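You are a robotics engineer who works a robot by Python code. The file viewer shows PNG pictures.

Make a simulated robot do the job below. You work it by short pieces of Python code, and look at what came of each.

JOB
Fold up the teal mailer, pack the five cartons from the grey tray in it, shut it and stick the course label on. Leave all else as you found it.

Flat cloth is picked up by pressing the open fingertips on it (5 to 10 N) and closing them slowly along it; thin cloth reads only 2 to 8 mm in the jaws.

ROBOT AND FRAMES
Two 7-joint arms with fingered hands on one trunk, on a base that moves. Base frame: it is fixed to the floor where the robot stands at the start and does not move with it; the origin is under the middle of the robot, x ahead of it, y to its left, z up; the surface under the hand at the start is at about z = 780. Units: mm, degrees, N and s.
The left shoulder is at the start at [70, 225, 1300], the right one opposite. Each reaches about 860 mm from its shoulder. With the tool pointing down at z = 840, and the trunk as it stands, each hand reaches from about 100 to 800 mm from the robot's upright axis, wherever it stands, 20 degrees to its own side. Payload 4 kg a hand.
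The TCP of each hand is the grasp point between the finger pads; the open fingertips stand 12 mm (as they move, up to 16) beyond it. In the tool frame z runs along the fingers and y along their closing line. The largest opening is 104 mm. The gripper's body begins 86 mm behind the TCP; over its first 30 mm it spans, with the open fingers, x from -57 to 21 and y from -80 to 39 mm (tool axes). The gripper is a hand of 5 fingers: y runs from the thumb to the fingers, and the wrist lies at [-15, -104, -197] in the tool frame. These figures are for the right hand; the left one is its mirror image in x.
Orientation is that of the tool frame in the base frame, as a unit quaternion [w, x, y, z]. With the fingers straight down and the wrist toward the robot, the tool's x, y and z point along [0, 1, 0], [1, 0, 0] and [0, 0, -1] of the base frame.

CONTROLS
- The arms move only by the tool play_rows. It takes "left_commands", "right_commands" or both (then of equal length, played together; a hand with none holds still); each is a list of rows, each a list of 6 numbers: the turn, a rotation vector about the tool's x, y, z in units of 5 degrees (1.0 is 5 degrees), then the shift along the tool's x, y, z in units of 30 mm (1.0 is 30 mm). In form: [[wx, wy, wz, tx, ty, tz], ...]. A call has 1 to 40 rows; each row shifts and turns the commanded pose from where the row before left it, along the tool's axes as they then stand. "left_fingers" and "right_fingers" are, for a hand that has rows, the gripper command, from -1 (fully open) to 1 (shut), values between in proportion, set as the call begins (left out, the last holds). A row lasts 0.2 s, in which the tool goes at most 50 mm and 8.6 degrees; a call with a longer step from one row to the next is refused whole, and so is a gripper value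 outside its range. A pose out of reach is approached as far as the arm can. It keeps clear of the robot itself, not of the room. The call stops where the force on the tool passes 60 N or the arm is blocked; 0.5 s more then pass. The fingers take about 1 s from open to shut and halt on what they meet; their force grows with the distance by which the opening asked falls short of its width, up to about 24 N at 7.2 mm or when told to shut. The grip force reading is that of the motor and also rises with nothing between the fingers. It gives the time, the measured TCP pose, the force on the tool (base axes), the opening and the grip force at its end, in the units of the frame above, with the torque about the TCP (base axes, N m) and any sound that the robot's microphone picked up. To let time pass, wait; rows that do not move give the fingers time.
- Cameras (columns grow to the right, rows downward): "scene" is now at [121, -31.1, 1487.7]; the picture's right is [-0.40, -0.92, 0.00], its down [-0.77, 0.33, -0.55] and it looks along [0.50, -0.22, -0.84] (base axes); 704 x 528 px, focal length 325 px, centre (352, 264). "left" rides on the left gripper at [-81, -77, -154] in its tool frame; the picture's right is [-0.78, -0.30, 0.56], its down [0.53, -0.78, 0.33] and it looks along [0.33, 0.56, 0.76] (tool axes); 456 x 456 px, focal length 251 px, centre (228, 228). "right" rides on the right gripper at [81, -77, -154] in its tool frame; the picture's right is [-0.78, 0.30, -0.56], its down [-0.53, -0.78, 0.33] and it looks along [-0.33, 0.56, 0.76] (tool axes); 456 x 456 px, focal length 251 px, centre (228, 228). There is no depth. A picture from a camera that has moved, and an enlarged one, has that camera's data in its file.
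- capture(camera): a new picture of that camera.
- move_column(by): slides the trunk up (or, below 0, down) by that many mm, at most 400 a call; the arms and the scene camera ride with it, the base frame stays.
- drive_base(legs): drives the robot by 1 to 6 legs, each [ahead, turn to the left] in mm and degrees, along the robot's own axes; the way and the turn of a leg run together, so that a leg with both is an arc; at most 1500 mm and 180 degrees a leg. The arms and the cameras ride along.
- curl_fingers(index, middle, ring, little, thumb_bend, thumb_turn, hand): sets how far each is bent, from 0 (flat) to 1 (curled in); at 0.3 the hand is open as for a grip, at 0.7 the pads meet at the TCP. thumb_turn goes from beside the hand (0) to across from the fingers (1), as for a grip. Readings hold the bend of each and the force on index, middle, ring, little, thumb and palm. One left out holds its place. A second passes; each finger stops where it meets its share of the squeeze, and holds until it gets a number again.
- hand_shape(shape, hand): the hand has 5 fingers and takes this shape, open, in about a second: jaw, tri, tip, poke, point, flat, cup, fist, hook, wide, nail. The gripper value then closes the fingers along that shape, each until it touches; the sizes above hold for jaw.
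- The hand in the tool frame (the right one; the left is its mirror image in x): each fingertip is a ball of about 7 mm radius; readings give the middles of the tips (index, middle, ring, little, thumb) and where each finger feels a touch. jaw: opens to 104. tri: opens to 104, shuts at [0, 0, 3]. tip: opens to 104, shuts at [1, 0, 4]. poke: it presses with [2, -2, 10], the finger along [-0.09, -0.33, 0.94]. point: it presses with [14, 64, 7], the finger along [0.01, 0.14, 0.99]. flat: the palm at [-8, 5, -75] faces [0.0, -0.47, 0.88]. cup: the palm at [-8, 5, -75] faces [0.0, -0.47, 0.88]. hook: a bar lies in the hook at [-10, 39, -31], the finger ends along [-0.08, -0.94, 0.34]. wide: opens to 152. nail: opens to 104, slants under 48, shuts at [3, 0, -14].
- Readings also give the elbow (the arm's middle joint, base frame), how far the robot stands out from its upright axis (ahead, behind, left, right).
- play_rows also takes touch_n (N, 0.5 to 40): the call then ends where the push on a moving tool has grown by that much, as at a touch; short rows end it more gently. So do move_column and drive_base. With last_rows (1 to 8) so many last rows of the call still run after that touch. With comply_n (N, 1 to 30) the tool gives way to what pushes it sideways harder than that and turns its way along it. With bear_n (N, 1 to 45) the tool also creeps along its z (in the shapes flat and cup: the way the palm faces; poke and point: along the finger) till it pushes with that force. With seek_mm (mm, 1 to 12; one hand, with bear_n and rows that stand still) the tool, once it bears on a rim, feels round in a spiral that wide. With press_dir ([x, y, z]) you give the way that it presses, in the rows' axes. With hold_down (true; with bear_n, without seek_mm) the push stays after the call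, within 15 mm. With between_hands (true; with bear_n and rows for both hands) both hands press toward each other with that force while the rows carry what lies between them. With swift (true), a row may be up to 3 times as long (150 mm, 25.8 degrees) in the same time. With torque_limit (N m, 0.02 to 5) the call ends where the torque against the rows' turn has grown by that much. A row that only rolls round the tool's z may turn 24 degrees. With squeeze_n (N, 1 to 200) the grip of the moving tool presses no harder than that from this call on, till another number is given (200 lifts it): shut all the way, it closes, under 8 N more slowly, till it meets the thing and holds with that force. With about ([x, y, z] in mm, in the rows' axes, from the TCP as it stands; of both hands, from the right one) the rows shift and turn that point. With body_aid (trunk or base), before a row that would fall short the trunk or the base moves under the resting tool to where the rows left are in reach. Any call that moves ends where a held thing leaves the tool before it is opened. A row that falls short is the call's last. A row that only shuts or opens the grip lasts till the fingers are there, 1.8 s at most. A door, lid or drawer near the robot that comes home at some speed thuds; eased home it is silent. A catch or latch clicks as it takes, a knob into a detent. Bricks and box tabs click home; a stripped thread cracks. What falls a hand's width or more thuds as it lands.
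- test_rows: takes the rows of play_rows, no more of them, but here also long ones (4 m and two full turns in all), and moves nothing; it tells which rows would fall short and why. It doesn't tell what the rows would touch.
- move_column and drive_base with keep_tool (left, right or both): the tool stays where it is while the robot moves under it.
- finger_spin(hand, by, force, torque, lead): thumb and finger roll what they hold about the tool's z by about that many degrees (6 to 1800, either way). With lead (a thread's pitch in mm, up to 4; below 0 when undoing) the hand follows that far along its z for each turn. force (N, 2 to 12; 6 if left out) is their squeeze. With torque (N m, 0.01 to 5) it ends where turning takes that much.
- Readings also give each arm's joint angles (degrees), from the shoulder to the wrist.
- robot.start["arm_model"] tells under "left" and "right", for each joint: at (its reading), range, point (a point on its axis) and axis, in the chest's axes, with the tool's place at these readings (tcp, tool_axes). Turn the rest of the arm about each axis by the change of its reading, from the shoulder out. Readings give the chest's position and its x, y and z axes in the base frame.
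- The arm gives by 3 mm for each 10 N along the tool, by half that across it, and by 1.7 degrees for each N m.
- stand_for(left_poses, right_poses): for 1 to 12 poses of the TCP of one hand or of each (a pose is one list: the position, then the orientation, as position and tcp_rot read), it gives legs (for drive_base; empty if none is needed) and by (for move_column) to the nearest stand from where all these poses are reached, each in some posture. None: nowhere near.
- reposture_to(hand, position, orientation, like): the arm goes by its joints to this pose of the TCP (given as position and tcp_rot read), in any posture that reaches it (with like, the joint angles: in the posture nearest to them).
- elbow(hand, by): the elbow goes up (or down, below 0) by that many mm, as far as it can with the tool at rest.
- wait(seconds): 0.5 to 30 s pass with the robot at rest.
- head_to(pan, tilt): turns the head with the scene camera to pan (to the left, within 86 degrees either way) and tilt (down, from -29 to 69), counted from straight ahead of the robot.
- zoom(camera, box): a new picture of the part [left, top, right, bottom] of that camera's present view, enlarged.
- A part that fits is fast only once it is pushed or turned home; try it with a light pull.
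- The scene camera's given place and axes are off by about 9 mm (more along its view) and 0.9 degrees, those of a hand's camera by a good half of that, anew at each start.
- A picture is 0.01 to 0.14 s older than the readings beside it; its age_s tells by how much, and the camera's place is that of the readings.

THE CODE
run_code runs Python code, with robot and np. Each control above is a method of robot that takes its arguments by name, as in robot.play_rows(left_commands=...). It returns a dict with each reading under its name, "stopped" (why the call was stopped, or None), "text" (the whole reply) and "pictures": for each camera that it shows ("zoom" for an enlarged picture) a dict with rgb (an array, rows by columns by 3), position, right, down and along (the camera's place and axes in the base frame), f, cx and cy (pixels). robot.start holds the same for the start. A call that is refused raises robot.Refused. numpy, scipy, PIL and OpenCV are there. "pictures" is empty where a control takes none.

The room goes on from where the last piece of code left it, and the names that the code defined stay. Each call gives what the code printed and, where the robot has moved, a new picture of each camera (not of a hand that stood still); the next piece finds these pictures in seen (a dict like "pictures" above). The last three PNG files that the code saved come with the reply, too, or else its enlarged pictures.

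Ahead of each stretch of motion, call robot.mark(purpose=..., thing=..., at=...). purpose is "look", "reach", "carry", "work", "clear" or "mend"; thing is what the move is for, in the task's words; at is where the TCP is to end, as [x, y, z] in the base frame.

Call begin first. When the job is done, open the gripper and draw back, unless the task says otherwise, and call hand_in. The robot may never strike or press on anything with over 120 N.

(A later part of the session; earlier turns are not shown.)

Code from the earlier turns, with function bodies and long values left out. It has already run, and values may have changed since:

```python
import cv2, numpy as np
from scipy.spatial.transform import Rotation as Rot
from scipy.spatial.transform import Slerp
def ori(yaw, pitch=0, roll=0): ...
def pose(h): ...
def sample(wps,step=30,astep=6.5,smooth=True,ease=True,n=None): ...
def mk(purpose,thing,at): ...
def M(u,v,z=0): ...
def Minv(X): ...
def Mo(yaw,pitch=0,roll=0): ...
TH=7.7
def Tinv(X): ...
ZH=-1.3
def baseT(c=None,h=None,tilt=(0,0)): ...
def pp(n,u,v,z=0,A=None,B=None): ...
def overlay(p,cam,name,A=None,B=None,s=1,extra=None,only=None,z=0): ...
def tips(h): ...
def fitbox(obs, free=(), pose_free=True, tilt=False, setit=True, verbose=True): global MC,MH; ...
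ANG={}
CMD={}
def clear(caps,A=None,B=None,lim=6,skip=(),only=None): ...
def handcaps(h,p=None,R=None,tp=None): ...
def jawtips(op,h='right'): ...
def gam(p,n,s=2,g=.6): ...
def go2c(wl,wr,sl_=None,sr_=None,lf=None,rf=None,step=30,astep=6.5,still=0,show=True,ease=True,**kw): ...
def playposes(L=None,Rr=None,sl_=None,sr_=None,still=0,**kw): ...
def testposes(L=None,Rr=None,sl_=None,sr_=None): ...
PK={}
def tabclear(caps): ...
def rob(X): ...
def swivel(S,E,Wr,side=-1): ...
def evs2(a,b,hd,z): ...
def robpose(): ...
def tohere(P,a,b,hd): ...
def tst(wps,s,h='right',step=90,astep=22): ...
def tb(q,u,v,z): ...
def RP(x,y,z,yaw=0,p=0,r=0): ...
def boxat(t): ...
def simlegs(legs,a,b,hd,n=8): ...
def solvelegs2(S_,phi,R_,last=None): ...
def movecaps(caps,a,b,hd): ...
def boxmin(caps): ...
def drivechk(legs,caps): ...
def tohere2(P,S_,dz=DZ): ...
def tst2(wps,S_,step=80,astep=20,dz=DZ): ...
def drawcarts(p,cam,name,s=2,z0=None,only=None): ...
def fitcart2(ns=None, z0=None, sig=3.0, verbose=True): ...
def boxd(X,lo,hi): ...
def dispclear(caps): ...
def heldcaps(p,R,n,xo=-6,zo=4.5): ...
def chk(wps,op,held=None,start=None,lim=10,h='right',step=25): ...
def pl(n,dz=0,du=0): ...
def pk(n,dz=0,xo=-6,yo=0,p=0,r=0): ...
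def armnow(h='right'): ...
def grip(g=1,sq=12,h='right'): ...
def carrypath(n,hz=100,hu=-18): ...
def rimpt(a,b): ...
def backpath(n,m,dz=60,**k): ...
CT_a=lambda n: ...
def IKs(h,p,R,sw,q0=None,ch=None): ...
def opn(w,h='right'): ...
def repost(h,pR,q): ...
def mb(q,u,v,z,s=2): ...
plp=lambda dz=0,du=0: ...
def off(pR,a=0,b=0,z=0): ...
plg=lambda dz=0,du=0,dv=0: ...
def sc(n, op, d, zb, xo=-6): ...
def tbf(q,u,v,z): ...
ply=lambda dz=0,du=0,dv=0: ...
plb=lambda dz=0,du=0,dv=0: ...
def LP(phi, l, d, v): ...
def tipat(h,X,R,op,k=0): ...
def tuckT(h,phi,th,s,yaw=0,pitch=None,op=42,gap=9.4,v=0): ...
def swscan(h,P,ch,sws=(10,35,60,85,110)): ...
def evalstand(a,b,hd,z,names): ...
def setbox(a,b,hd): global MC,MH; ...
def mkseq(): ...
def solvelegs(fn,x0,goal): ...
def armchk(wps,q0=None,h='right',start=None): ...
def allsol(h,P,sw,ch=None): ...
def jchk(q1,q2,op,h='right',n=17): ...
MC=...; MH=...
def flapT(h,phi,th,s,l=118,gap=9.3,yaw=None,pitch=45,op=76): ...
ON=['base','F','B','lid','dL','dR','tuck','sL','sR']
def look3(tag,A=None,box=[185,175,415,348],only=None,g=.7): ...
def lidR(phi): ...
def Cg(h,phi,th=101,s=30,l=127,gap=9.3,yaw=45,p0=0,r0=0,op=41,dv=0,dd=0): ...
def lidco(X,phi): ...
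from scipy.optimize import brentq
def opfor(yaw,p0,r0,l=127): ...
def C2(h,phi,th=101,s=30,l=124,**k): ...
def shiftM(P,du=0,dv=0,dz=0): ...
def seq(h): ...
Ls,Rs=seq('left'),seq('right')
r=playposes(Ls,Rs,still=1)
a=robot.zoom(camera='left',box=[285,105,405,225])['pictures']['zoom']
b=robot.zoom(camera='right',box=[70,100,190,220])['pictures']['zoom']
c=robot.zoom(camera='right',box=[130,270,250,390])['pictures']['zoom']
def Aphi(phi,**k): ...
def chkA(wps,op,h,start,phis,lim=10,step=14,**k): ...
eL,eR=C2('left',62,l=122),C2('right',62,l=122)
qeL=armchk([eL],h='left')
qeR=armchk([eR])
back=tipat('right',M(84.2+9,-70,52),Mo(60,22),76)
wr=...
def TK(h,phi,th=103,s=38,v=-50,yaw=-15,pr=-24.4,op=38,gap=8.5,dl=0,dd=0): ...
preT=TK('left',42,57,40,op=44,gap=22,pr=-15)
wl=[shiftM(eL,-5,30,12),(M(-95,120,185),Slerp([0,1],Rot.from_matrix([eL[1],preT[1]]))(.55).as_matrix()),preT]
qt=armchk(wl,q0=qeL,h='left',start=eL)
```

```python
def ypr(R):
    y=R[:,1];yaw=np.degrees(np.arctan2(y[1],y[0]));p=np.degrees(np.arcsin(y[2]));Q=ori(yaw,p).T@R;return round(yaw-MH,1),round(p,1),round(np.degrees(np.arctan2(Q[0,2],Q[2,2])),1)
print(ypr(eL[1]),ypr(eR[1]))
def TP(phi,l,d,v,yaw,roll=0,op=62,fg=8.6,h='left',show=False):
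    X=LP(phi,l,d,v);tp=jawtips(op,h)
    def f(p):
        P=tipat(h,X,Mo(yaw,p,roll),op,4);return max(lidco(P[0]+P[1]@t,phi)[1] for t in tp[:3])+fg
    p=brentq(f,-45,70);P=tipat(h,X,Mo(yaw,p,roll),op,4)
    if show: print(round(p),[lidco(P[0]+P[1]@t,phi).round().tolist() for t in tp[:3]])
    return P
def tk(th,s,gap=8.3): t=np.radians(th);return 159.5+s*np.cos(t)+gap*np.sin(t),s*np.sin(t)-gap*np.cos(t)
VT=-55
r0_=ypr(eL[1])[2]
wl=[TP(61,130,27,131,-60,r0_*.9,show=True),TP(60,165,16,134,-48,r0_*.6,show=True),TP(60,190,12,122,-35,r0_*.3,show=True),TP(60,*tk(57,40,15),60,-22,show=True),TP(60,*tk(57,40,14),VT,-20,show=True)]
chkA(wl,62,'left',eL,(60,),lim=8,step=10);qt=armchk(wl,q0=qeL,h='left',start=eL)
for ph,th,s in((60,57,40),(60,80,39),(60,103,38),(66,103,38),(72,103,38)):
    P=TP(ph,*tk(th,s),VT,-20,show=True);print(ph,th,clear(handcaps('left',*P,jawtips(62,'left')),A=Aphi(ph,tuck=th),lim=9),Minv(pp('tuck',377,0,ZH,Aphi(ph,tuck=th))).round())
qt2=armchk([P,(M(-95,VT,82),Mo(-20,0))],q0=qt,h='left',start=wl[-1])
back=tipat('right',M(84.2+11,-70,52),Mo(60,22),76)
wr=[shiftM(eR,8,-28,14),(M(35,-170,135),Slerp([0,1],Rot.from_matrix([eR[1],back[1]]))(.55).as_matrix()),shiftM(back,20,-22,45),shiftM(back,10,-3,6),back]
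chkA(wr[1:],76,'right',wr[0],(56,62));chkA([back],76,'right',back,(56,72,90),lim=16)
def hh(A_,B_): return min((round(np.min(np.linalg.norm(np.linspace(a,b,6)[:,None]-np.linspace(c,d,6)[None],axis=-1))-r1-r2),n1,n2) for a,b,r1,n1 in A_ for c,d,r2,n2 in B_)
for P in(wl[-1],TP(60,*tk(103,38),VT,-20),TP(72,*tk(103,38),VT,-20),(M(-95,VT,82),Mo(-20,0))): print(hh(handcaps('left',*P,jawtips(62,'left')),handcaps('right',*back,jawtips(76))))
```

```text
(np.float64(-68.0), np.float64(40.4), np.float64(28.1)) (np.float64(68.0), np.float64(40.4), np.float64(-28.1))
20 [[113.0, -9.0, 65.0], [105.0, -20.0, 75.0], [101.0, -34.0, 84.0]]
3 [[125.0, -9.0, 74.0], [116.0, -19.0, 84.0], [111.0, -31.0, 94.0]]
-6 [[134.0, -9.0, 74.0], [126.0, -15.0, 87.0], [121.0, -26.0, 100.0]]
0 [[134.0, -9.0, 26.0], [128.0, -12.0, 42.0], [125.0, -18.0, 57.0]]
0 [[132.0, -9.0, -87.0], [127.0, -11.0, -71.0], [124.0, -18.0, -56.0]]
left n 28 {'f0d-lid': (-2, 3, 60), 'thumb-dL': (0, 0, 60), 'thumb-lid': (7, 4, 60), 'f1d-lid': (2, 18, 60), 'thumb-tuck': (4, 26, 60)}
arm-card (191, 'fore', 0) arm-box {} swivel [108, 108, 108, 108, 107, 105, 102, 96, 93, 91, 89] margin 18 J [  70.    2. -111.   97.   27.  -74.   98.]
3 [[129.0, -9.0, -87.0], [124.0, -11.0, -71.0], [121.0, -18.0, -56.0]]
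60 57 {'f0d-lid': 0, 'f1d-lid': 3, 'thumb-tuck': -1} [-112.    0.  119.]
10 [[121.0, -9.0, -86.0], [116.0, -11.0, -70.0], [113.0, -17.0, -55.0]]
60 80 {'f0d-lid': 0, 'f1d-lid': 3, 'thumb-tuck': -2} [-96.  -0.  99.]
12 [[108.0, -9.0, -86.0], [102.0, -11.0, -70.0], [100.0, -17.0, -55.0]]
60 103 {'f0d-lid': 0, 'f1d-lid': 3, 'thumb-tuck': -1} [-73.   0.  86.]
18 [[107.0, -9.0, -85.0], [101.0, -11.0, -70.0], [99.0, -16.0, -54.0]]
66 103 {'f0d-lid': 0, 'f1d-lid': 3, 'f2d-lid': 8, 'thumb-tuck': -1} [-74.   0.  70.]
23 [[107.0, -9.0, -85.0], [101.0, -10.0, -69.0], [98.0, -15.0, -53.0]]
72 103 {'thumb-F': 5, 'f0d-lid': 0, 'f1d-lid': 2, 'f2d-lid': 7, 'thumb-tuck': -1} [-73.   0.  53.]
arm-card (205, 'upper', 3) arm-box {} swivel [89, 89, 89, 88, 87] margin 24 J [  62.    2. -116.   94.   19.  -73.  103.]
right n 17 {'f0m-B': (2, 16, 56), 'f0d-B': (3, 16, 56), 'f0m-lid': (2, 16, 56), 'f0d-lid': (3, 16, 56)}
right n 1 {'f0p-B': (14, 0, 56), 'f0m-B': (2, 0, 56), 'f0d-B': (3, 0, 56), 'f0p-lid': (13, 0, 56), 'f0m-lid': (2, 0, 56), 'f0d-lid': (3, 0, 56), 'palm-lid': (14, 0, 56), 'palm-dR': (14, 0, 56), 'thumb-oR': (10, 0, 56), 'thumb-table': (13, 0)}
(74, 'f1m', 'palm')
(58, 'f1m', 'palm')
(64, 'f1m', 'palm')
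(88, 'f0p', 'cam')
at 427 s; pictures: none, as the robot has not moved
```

```python
ph=(41,45.5,50,54.5,58.5,61)
Ls=[C2('left',p_,l=122) for p_ in ph];Rs=[C2('right',p_,l=122) for p_ in ph]
wr=[shiftM(Rs[-1],8,-28,14)]+wr[1:]
testposes(Ls+sample([Ls[-1]]+wl,step=30),None,CMD['left']);testposes(None,Rs+sample([Rs[-1]]+wr,step=30),None,CMD['right'])
r=playposes(Ls,Rs);print(r.get('left_touch'),r.get('right_touch'))
if not r['stopped'] and max(r['left_finger forces']+r['right_finger forces'])<6:
    mk('reach','teal mailer',wl[-1][0])
    r=go2c(wl,wr,lf=1-62/76,rf=1-76/52,step=22,astep=5.5,still=1);print(r.get('left_touch'),r.get('right_touch'))
look3('20',Aphi(60))
```

```text
left_commands 24 max step 28.5 deg 6.2
every row is in reach
left fingertips at the last pose, as now bent (base frame): [[546.0, -462.0, 925.0], [547.0, -445.0, 925.0], [550.0, -429.0, 929.0], [554.0, -414.0, 941.0], [482.0, -447.0, 925.0]]
right_commands 17 max step 27.3 deg 5.8
every row is in reach
right fingertips at the last pose, as now bent (base frame): [[661.0, -430.0, 830.0], [678.0, -435.0, 830.0], [693.0, -441.0, 834.0], [708.0, -448.0, 846.0], [650.0, -490.0, 806.0]]
left p [506.6, -284.5, 905.7] F [-1.2, 2.5, 0.2] T [0.03, 0.03, -0.01] w 49.1 ff [1.1, 0.1, 0.0, 0.1, 2.5, 0.0] J [  57.   40. -125.  103.  -70.  -55.  113.] err [-0.9 -0.  -0.5] 0.3
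right p [549.0, -472.2, 906.4] F [1.2, -2.3, 1.6] T [-0.03, 0.03, -0.04] w 49.1 ff [1.4, 0.1, 0.0, 0.0, 2.2, 0.1] J [-11.  24. -10.  97. -72.  38.  66.] err [-1.   0.3  0.2] 0.3
t 429.0 stopped None heard None
[[-10.0, 28.3, 5.2], None, None, None, [-2.8, -27.5, 3.8]] [[10.2, 27.0, 6.3], None, None, None, [2.8, -27.7, 5.5]]
t 433.9 stopped: None
left p [ 498.3 -450.2  933.7] q [0.004, 0.752, 0.659, 0.004] F [-40.2, 18.9, 17.7] T [-0.06, -0.49, -0.03] w 65.8 ff [9.7, 0.0, 0.0, 0.0, 57.6, 0.0] J [66.6, 4.0, -107.8, 99.9, 24.3, -77.7, 96.3]
right p [ 675.6 -474.3  836.6] q [0.03, 0.123, 0.974, 0.189] F [43.8, -24.8, 8.4] T [0.21, 0.74, 2.38] w 75.8 ff [3.4, 0.0, 0.0, 0.0, 46.9, 0.0] J [32.2, 21.6, -30.5, 46.7, -80.7, 56.5, 86.4]
{'left_touch': [[-7.8, 31.8, 11.0], None, None, None, [6.7, -49.7, -13.8]], 'right_touch': [[10.2, 44.9, -15.2], None, None, None, [-6.8, -44.7, -30.5]], "left joints allow a turn about the tool's z of": [70.0, -70.0], "right joints allow a turn about the tool's z of": [30.0, -40.0]}
  left err [-16.4   1.4   4.9] 0.4
  right err [ 16.6 -12.7  15.4] 2.8
[[-7.8, 31.8, 11.0], None, None, None, [6.7, -49.7, -13.8]] [[10.2, 44.9, -15.2], None, None, None, [-6.8, -44.7, -30.5]]
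at 434 s; pictures: scene, right, left, a.png, b.png, c.png
```

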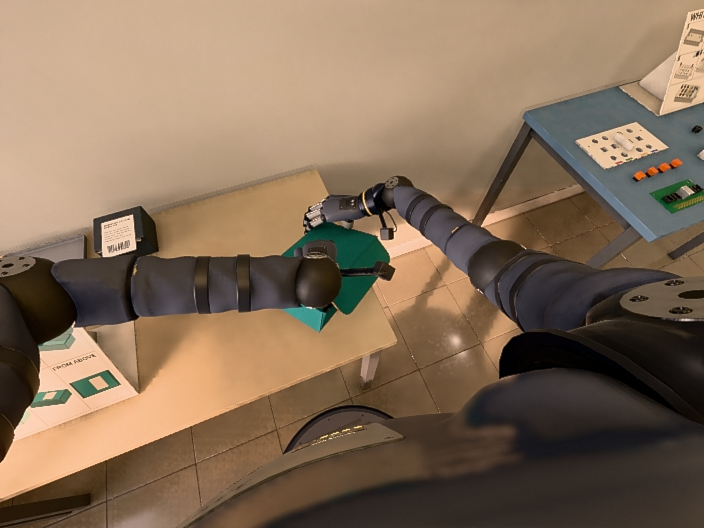

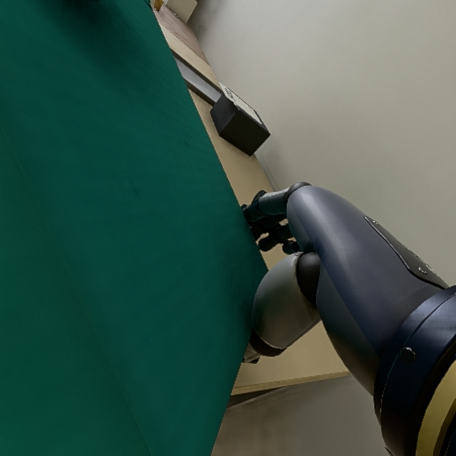

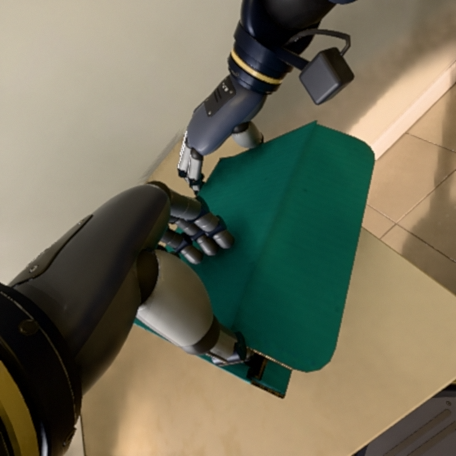

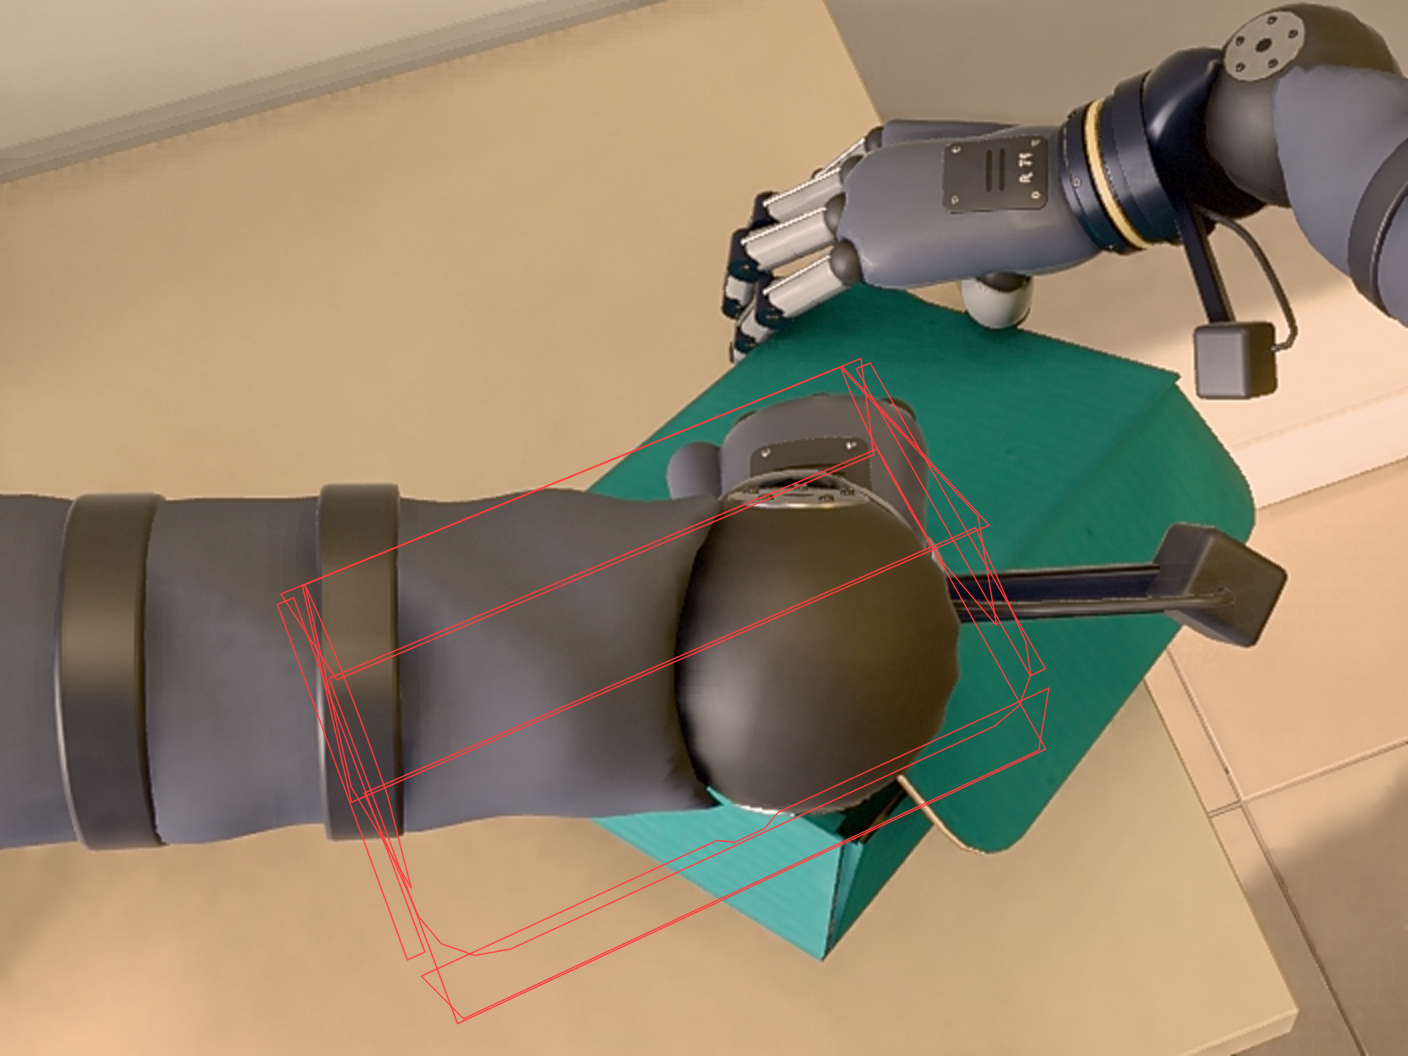

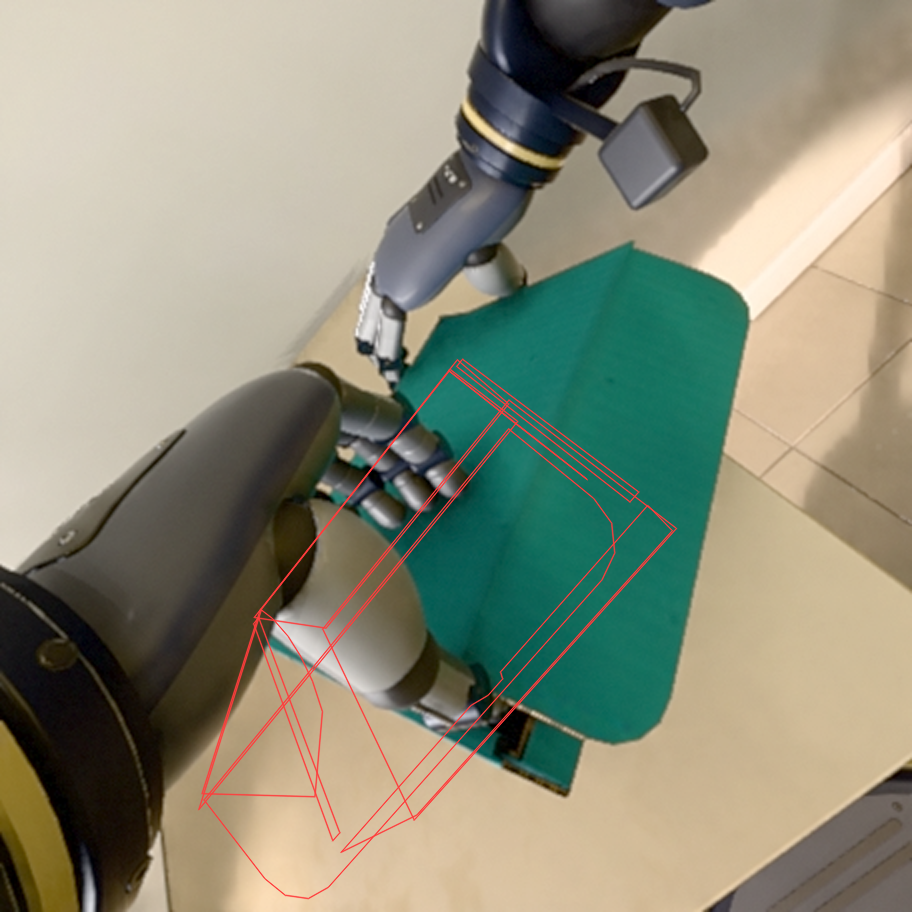

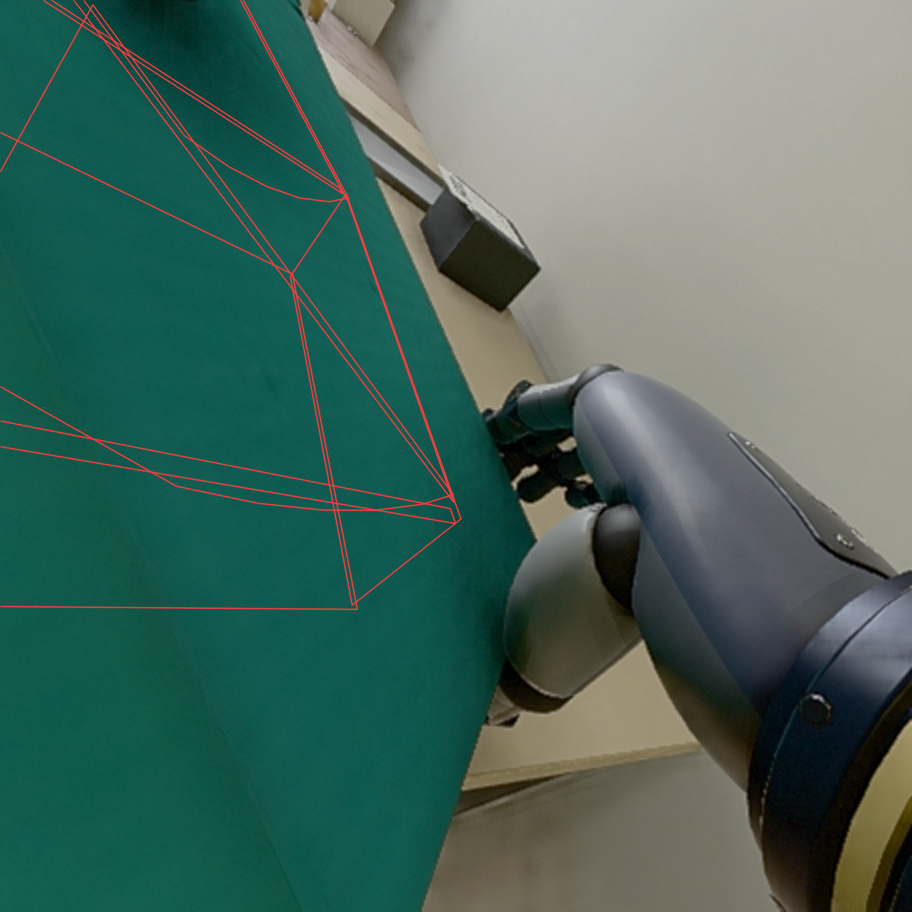

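```python
gam(PK['boxS20'],'a.png',2,.6)
a=robot.zoom(camera='left',box=[120,100,400,420])['pictures']['zoom'];PK['boxL20z']=a;gam(a,'b.png',2,.55);print(a['rgb'].shape)
b=robot.zoom(camera='scene',box=[260,205,420,345])['pictures']['zoom'];PK['boxS20z']=b;gam(b,'c.png',2,.6);print(b['rgb'].shape)
for h in('left','right'):
    p,R=pose(h);print(h,[None if t is None else Tinv(p+R@np.array(t)).round().tolist() for t in r[h+'_touch']],[Tinv(t).round().tolist() for t in tips(h)])
```

```text
(456, 456, 3)
(528, 704, 3)
left [[165.0, 95.0, 143.0], None, None, None, [90.0, 131.0, 167.0]] [[163.0, 99.0, 151.0], [170.0, 113.0, 151.0], [174.0, 129.0, 154.0], [180.0, 143.0, 166.0], [89.0, 133.0, 151.0]]
right [[312.0, 101.0, 87.0], None, None, None, [295.0, 12.0, 68.0]] [[320.0, 107.0, 71.0], [335.0, 100.0, 70.0], [349.0, 92.0, 75.0], [362.0, 83.0, 88.0], [312.0, 16.0, 40.0]]
at 434 s; pictures: a.png, b.png, c.png
```

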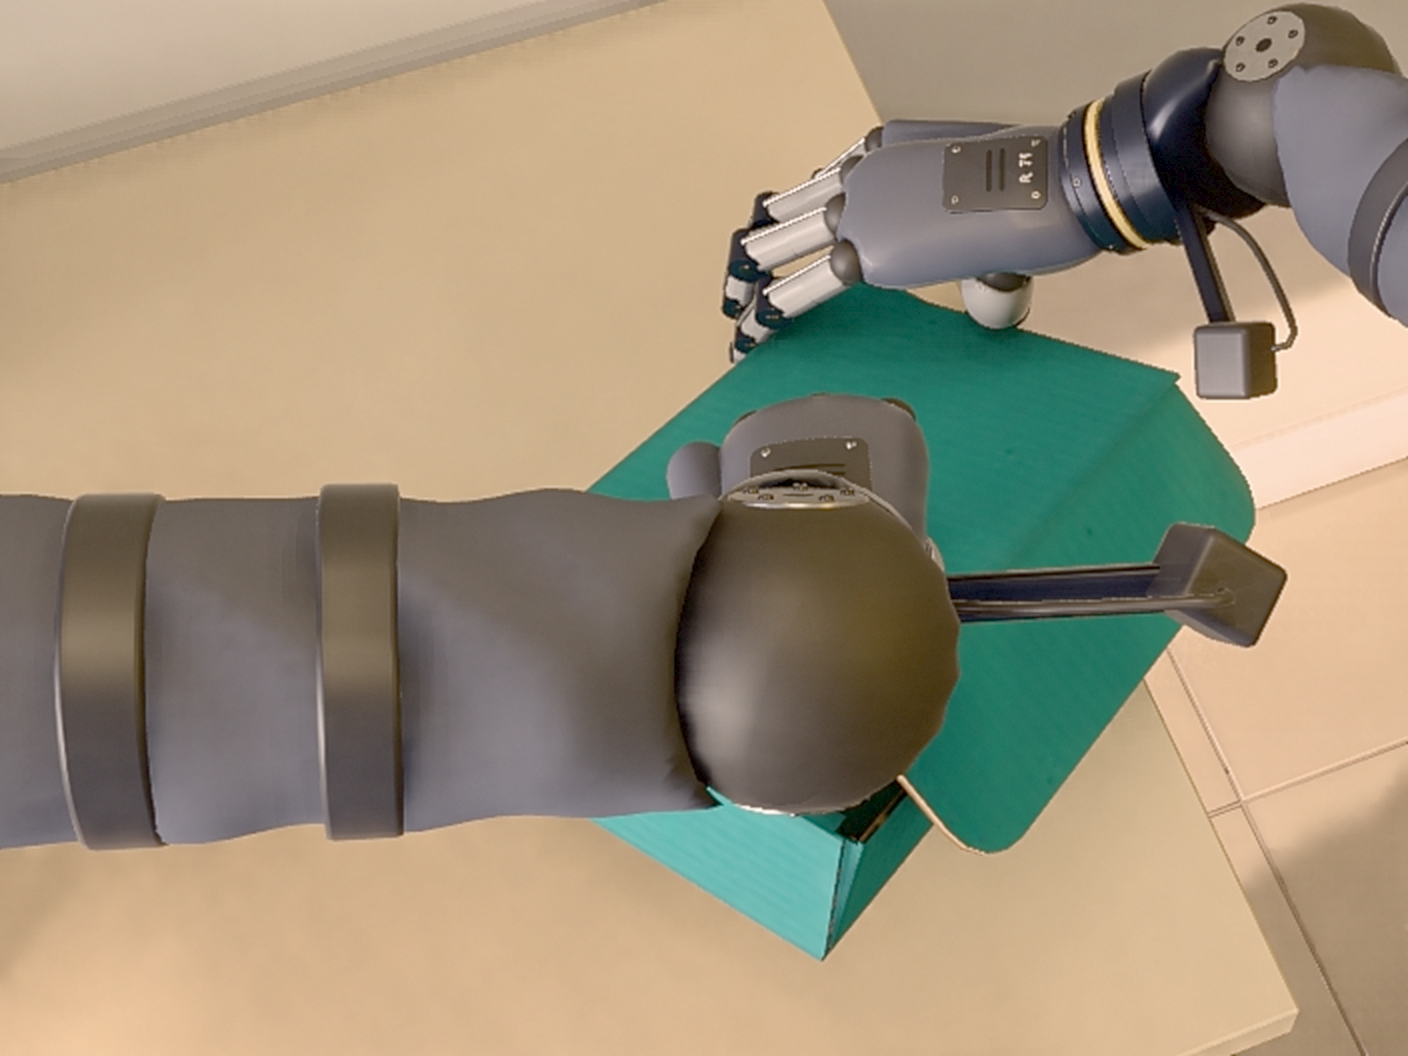

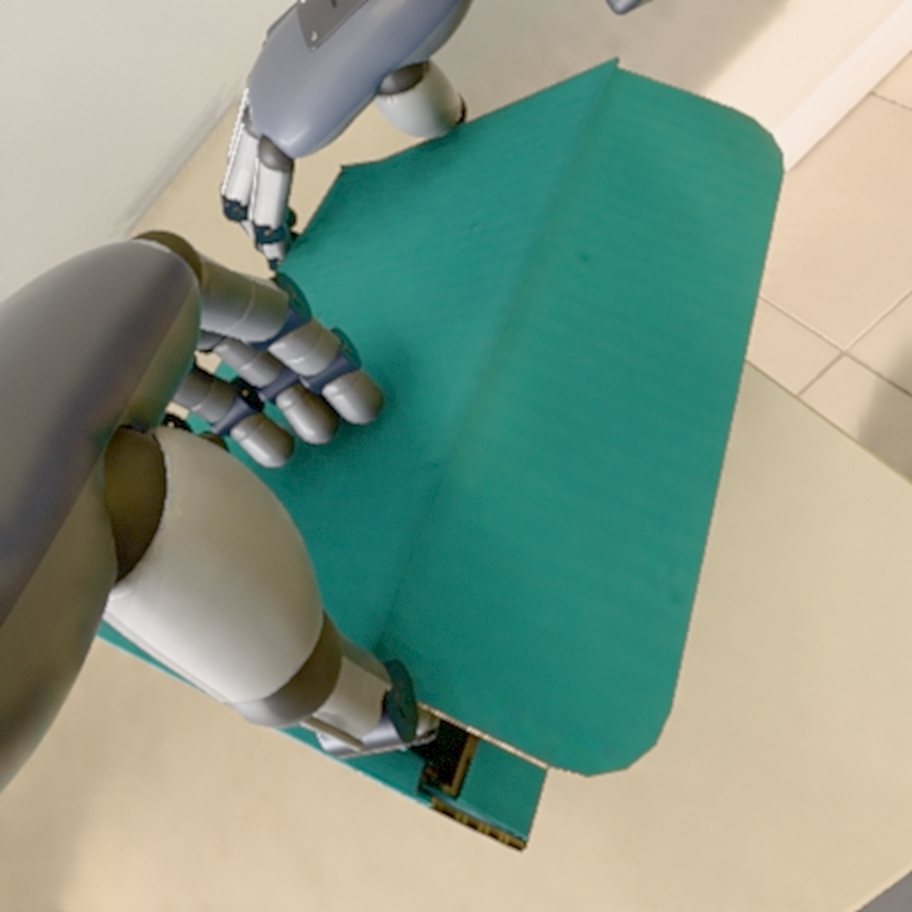

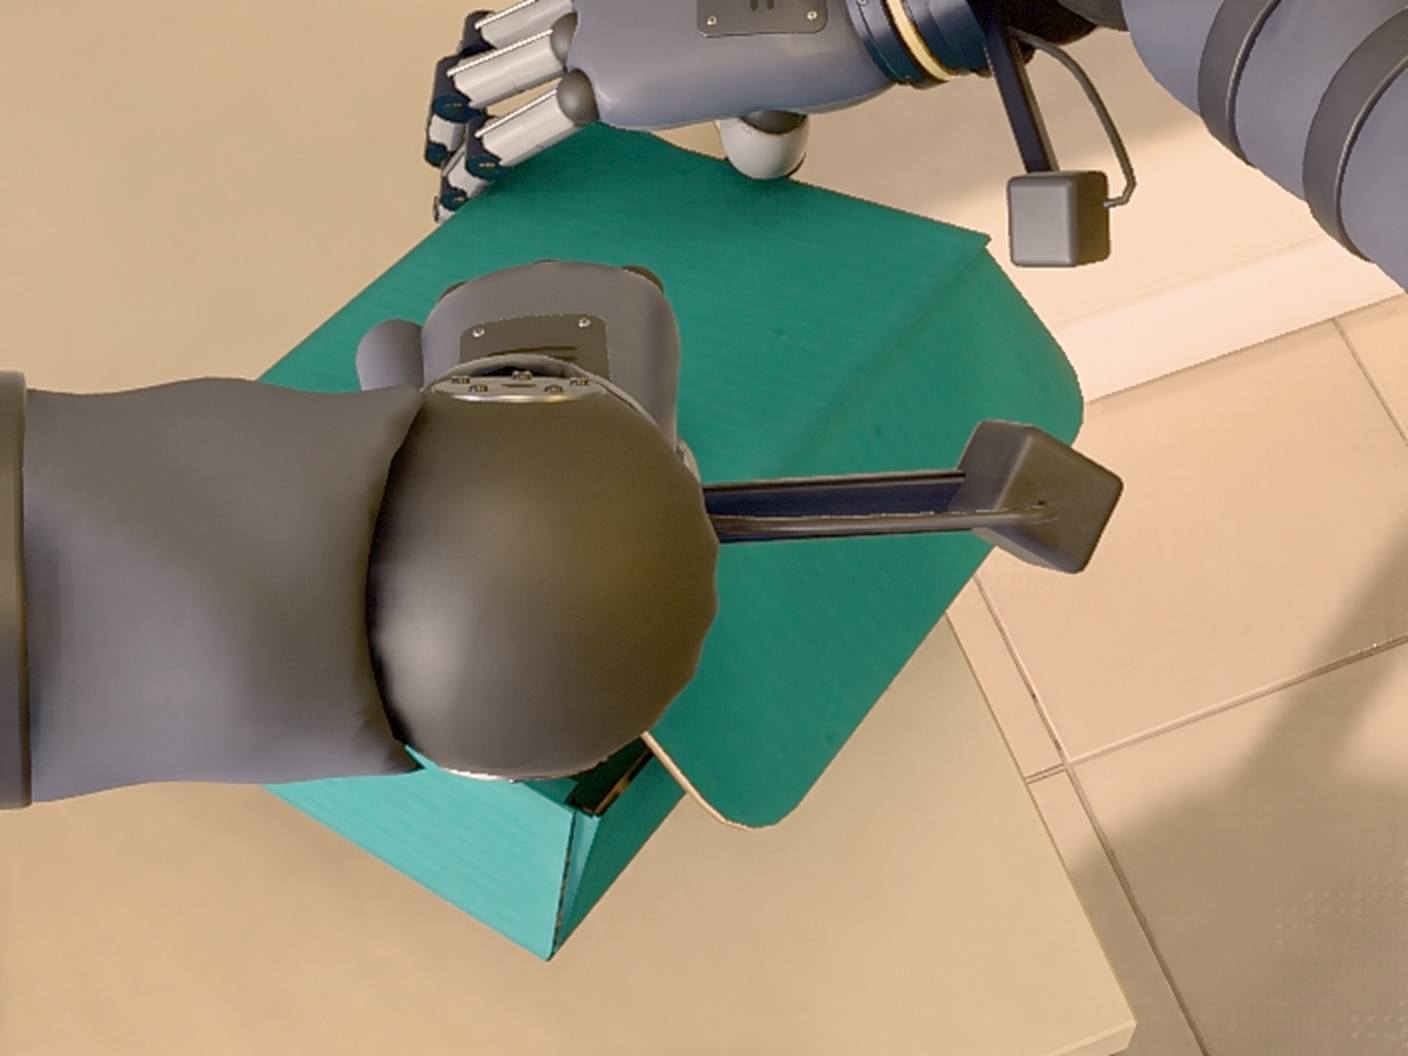

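```python
MCg,MHg=MC.copy(),MH;ANGg=dict(ANG)
setbox(190,95,45);ANG['lid']=62
obs=[(PK['boxS20z'],'scene',{'baseFL':(549,961),'FwallL':(598,815),'lidR':(990,235),'Louter_near':(575,810),'tuckL2':(793,812),'tuckL':(722,817)},2),
(PK['boxL20z'],'left',{'lidR':(618,59),'BwallR':(342,167),'baseFL':(525,850),'tuckL2':(657,742),'tuckL':(565,772),'tuckR2':(783,165),'tuckR':(750,118)},2)]
x=fitbox(obs,free=['lid','tuck','F','B'],tilt=True);print(x,Tinv(MC),MH-TH)
Bt=baseT(np.array([x[0],x[1],x[3]]),x[2],(x[4],x[5]))
print([Tinv(pp('base',u,v,0,None,Bt)).round().tolist() for u,v in((-82,125),(82,125),(82,-125),(-82,-125))])
overlay(PK['boxS20z'],'scene','a.png',B=Bt,s=2,only=ON);overlay(PK['boxL20'],'left','b.png',B=Bt,s=2,only=ON);overlay(PK['boxR20'],'right','c.png',B=Bt,s=2,only=ON)
```

```text
c [ 558.1 -436.4] h 44.66 z/tilt [822.6  16.7   0.1] {'lid': np.float64(74.7), 'tuck': np.float64(49.8), 'F': np.float64(84.2), 'B': np.float64(92.6)}
{'baseFL': (2.4, -3.1), 'lidR': (0.7, 1.5), 'Louter_near': (1.9, 0.2), 'tuckL2': (8.0, -7.9), 'tuckL': (-6.6, 6.8), 'tuckR2': (0.3, 6.4), 'tuckR': (-9.3, -3.1)}
[ 558.1 -436.4   44.7  822.6   16.7    0.1   74.7   49.8   84.2   92.6] [197.2 116.9   2.8] 36.95913777943542
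[[60.0, 163.0, 79.0], [191.0, 262.0, 78.0], [335.0, 71.0, 7.0], [204.0, -28.0, 7.0]]
at 434 s; pictures: a.png, b.png, c.png
```

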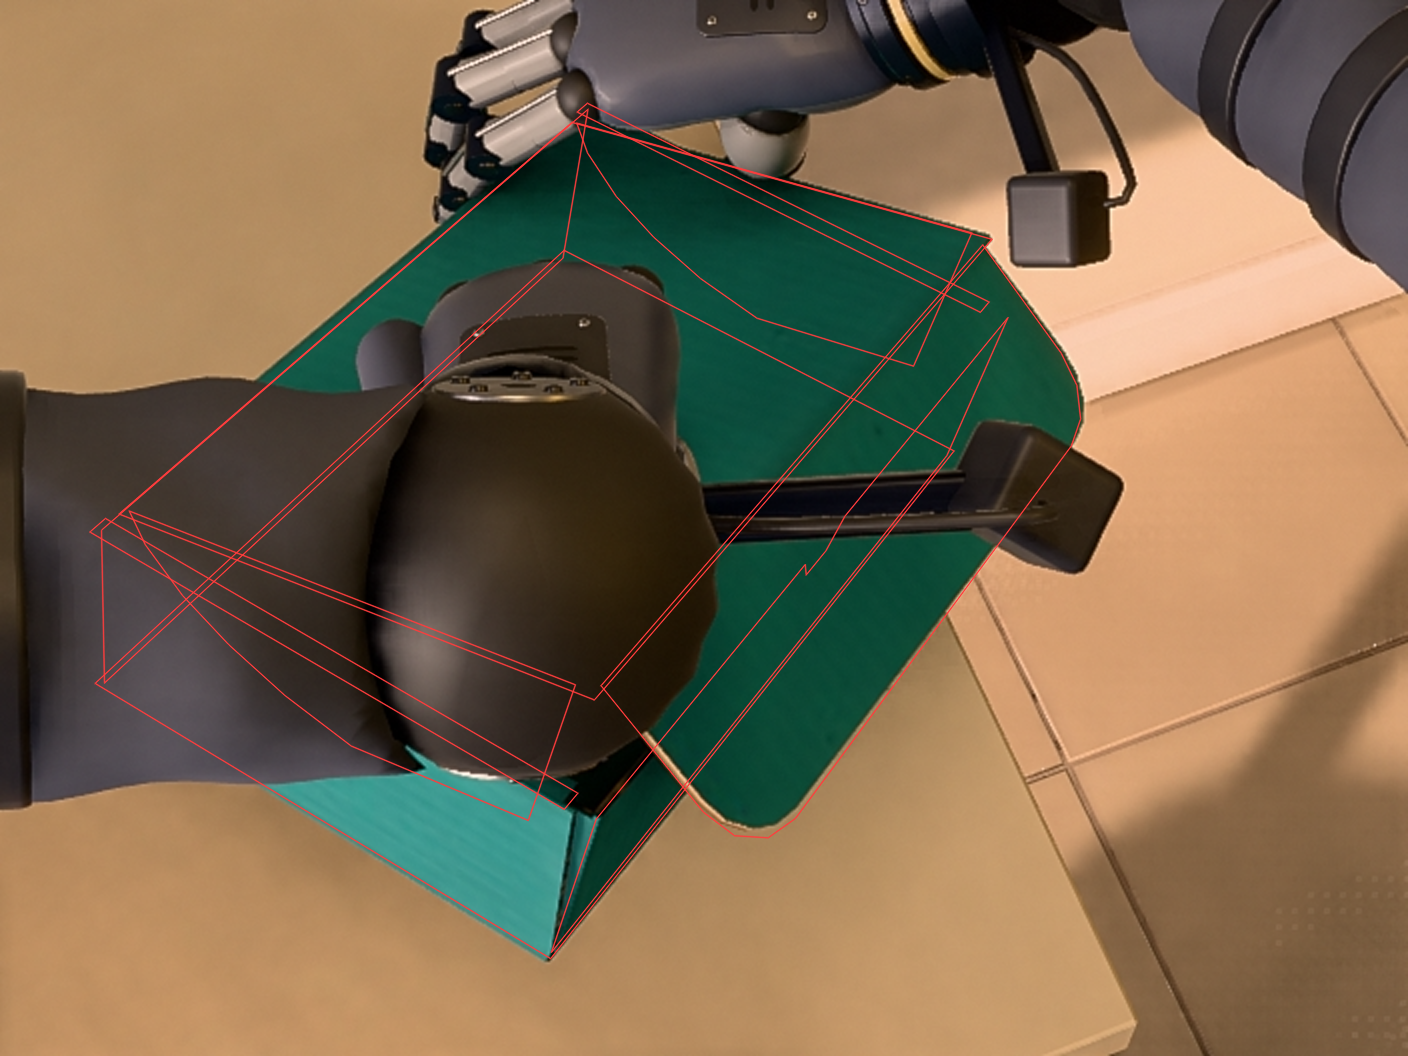

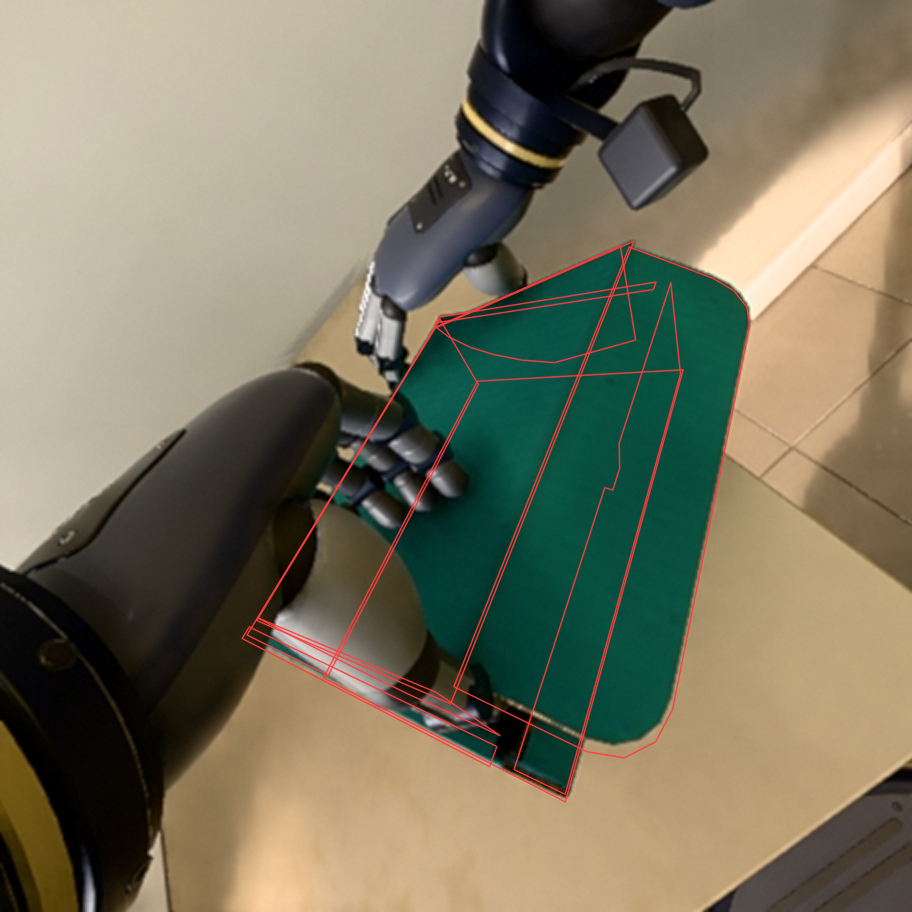

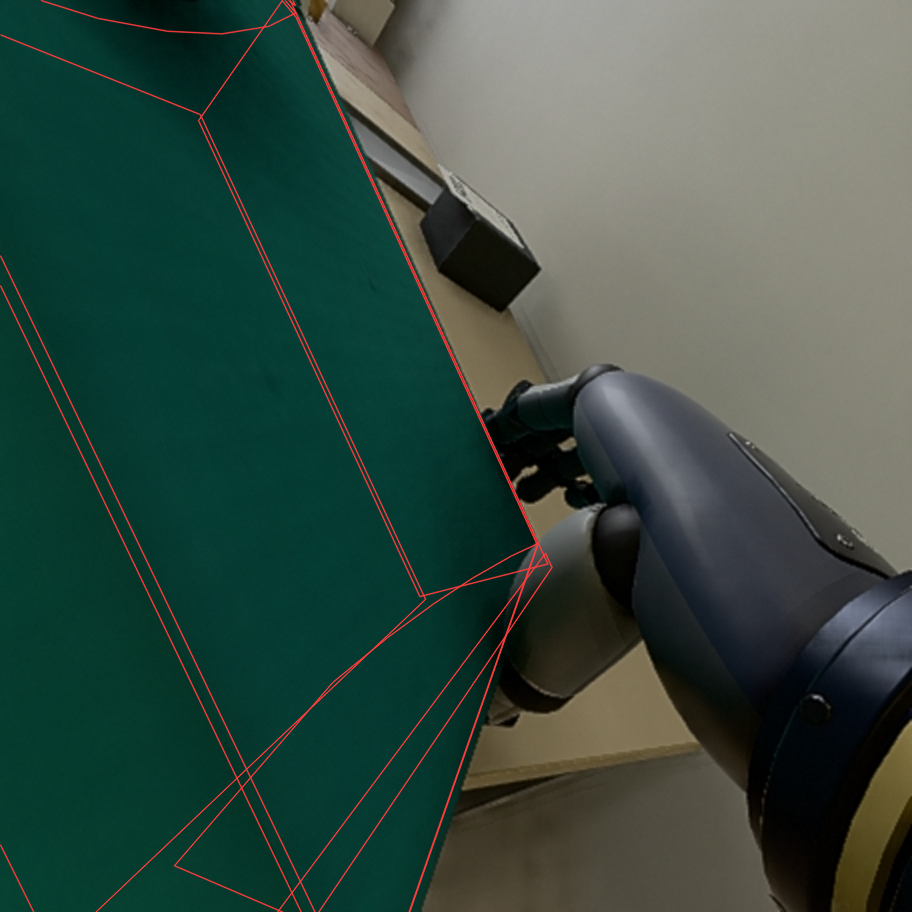

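```python
def lerpP(A_,B_,t): return (A_[0]+(B_[0]-A_[0])*t,Slerp([0,1],Rot.from_matrix([A_[1],B_[1]]))(t).as_matrix())
Ls=[lerpP(CMD['left'],pose('left'),t) for t in(.15,.35,.55,.7,.78)];Rs=[lerpP(CMD['right'],pose('right'),t) for t in(.15,.35,.55,.7,.78)]
mk('mend','teal mailer',Ls[-1][0])
r=playposes(Ls,Rs,still=2);print(r.get('left_touch'),r.get('right_touch'),r.get('left_mean force'),r.get('right_mean force'))
b=robot.zoom(camera='scene',box=[260,205,420,345])['pictures']['zoom'];PK['boxS21z']=b;overlay(b,'scene','a.png',B=Bt,s=2,only=ON)
p=robot.capture(camera='left')['pictures']['left'];PK['boxL21']=p;overlay(p,'left','b.png',B=Bt,s=2,only=ON)
```

```text
left p [492.0, -449.5, 937.2] F [-26.6, 10.4, 13.9] T [-0.05, -0.34, -0.15] w 65.4 ff [5.5, 1.7, 0.1, 0.1, 41.5, 0.1] J [  66.    4. -108.  102.   24.  -79.   97.] err [-9.9  1.   4.6] 0.4
right p [680.8, -477.8, 839.9] F [29.8, -13.1, -3.9] T [0.29, 0.24, 1.64] w 74.8 ff [0.1, 0.0, 0.0, 0.1, 29.7, 0.0] J [ 34.  21. -30.  44. -80.  58.  84.] err [ 8.9 -6.3  6.7] 2.2
t 435.8 stopped None heard None
[[-8.6, 33.0, 12.0], [7.7, 33.0, 11.9], None, None, [3.4, -48.7, -14.4]] [None, None, None, None, [4.4, -43.0, -28.1]] [-26.89, 11.6, 14.18] [30.34, -12.13, -4.21]
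at 436 s; pictures: scene, right, left, a.png, b.png
```

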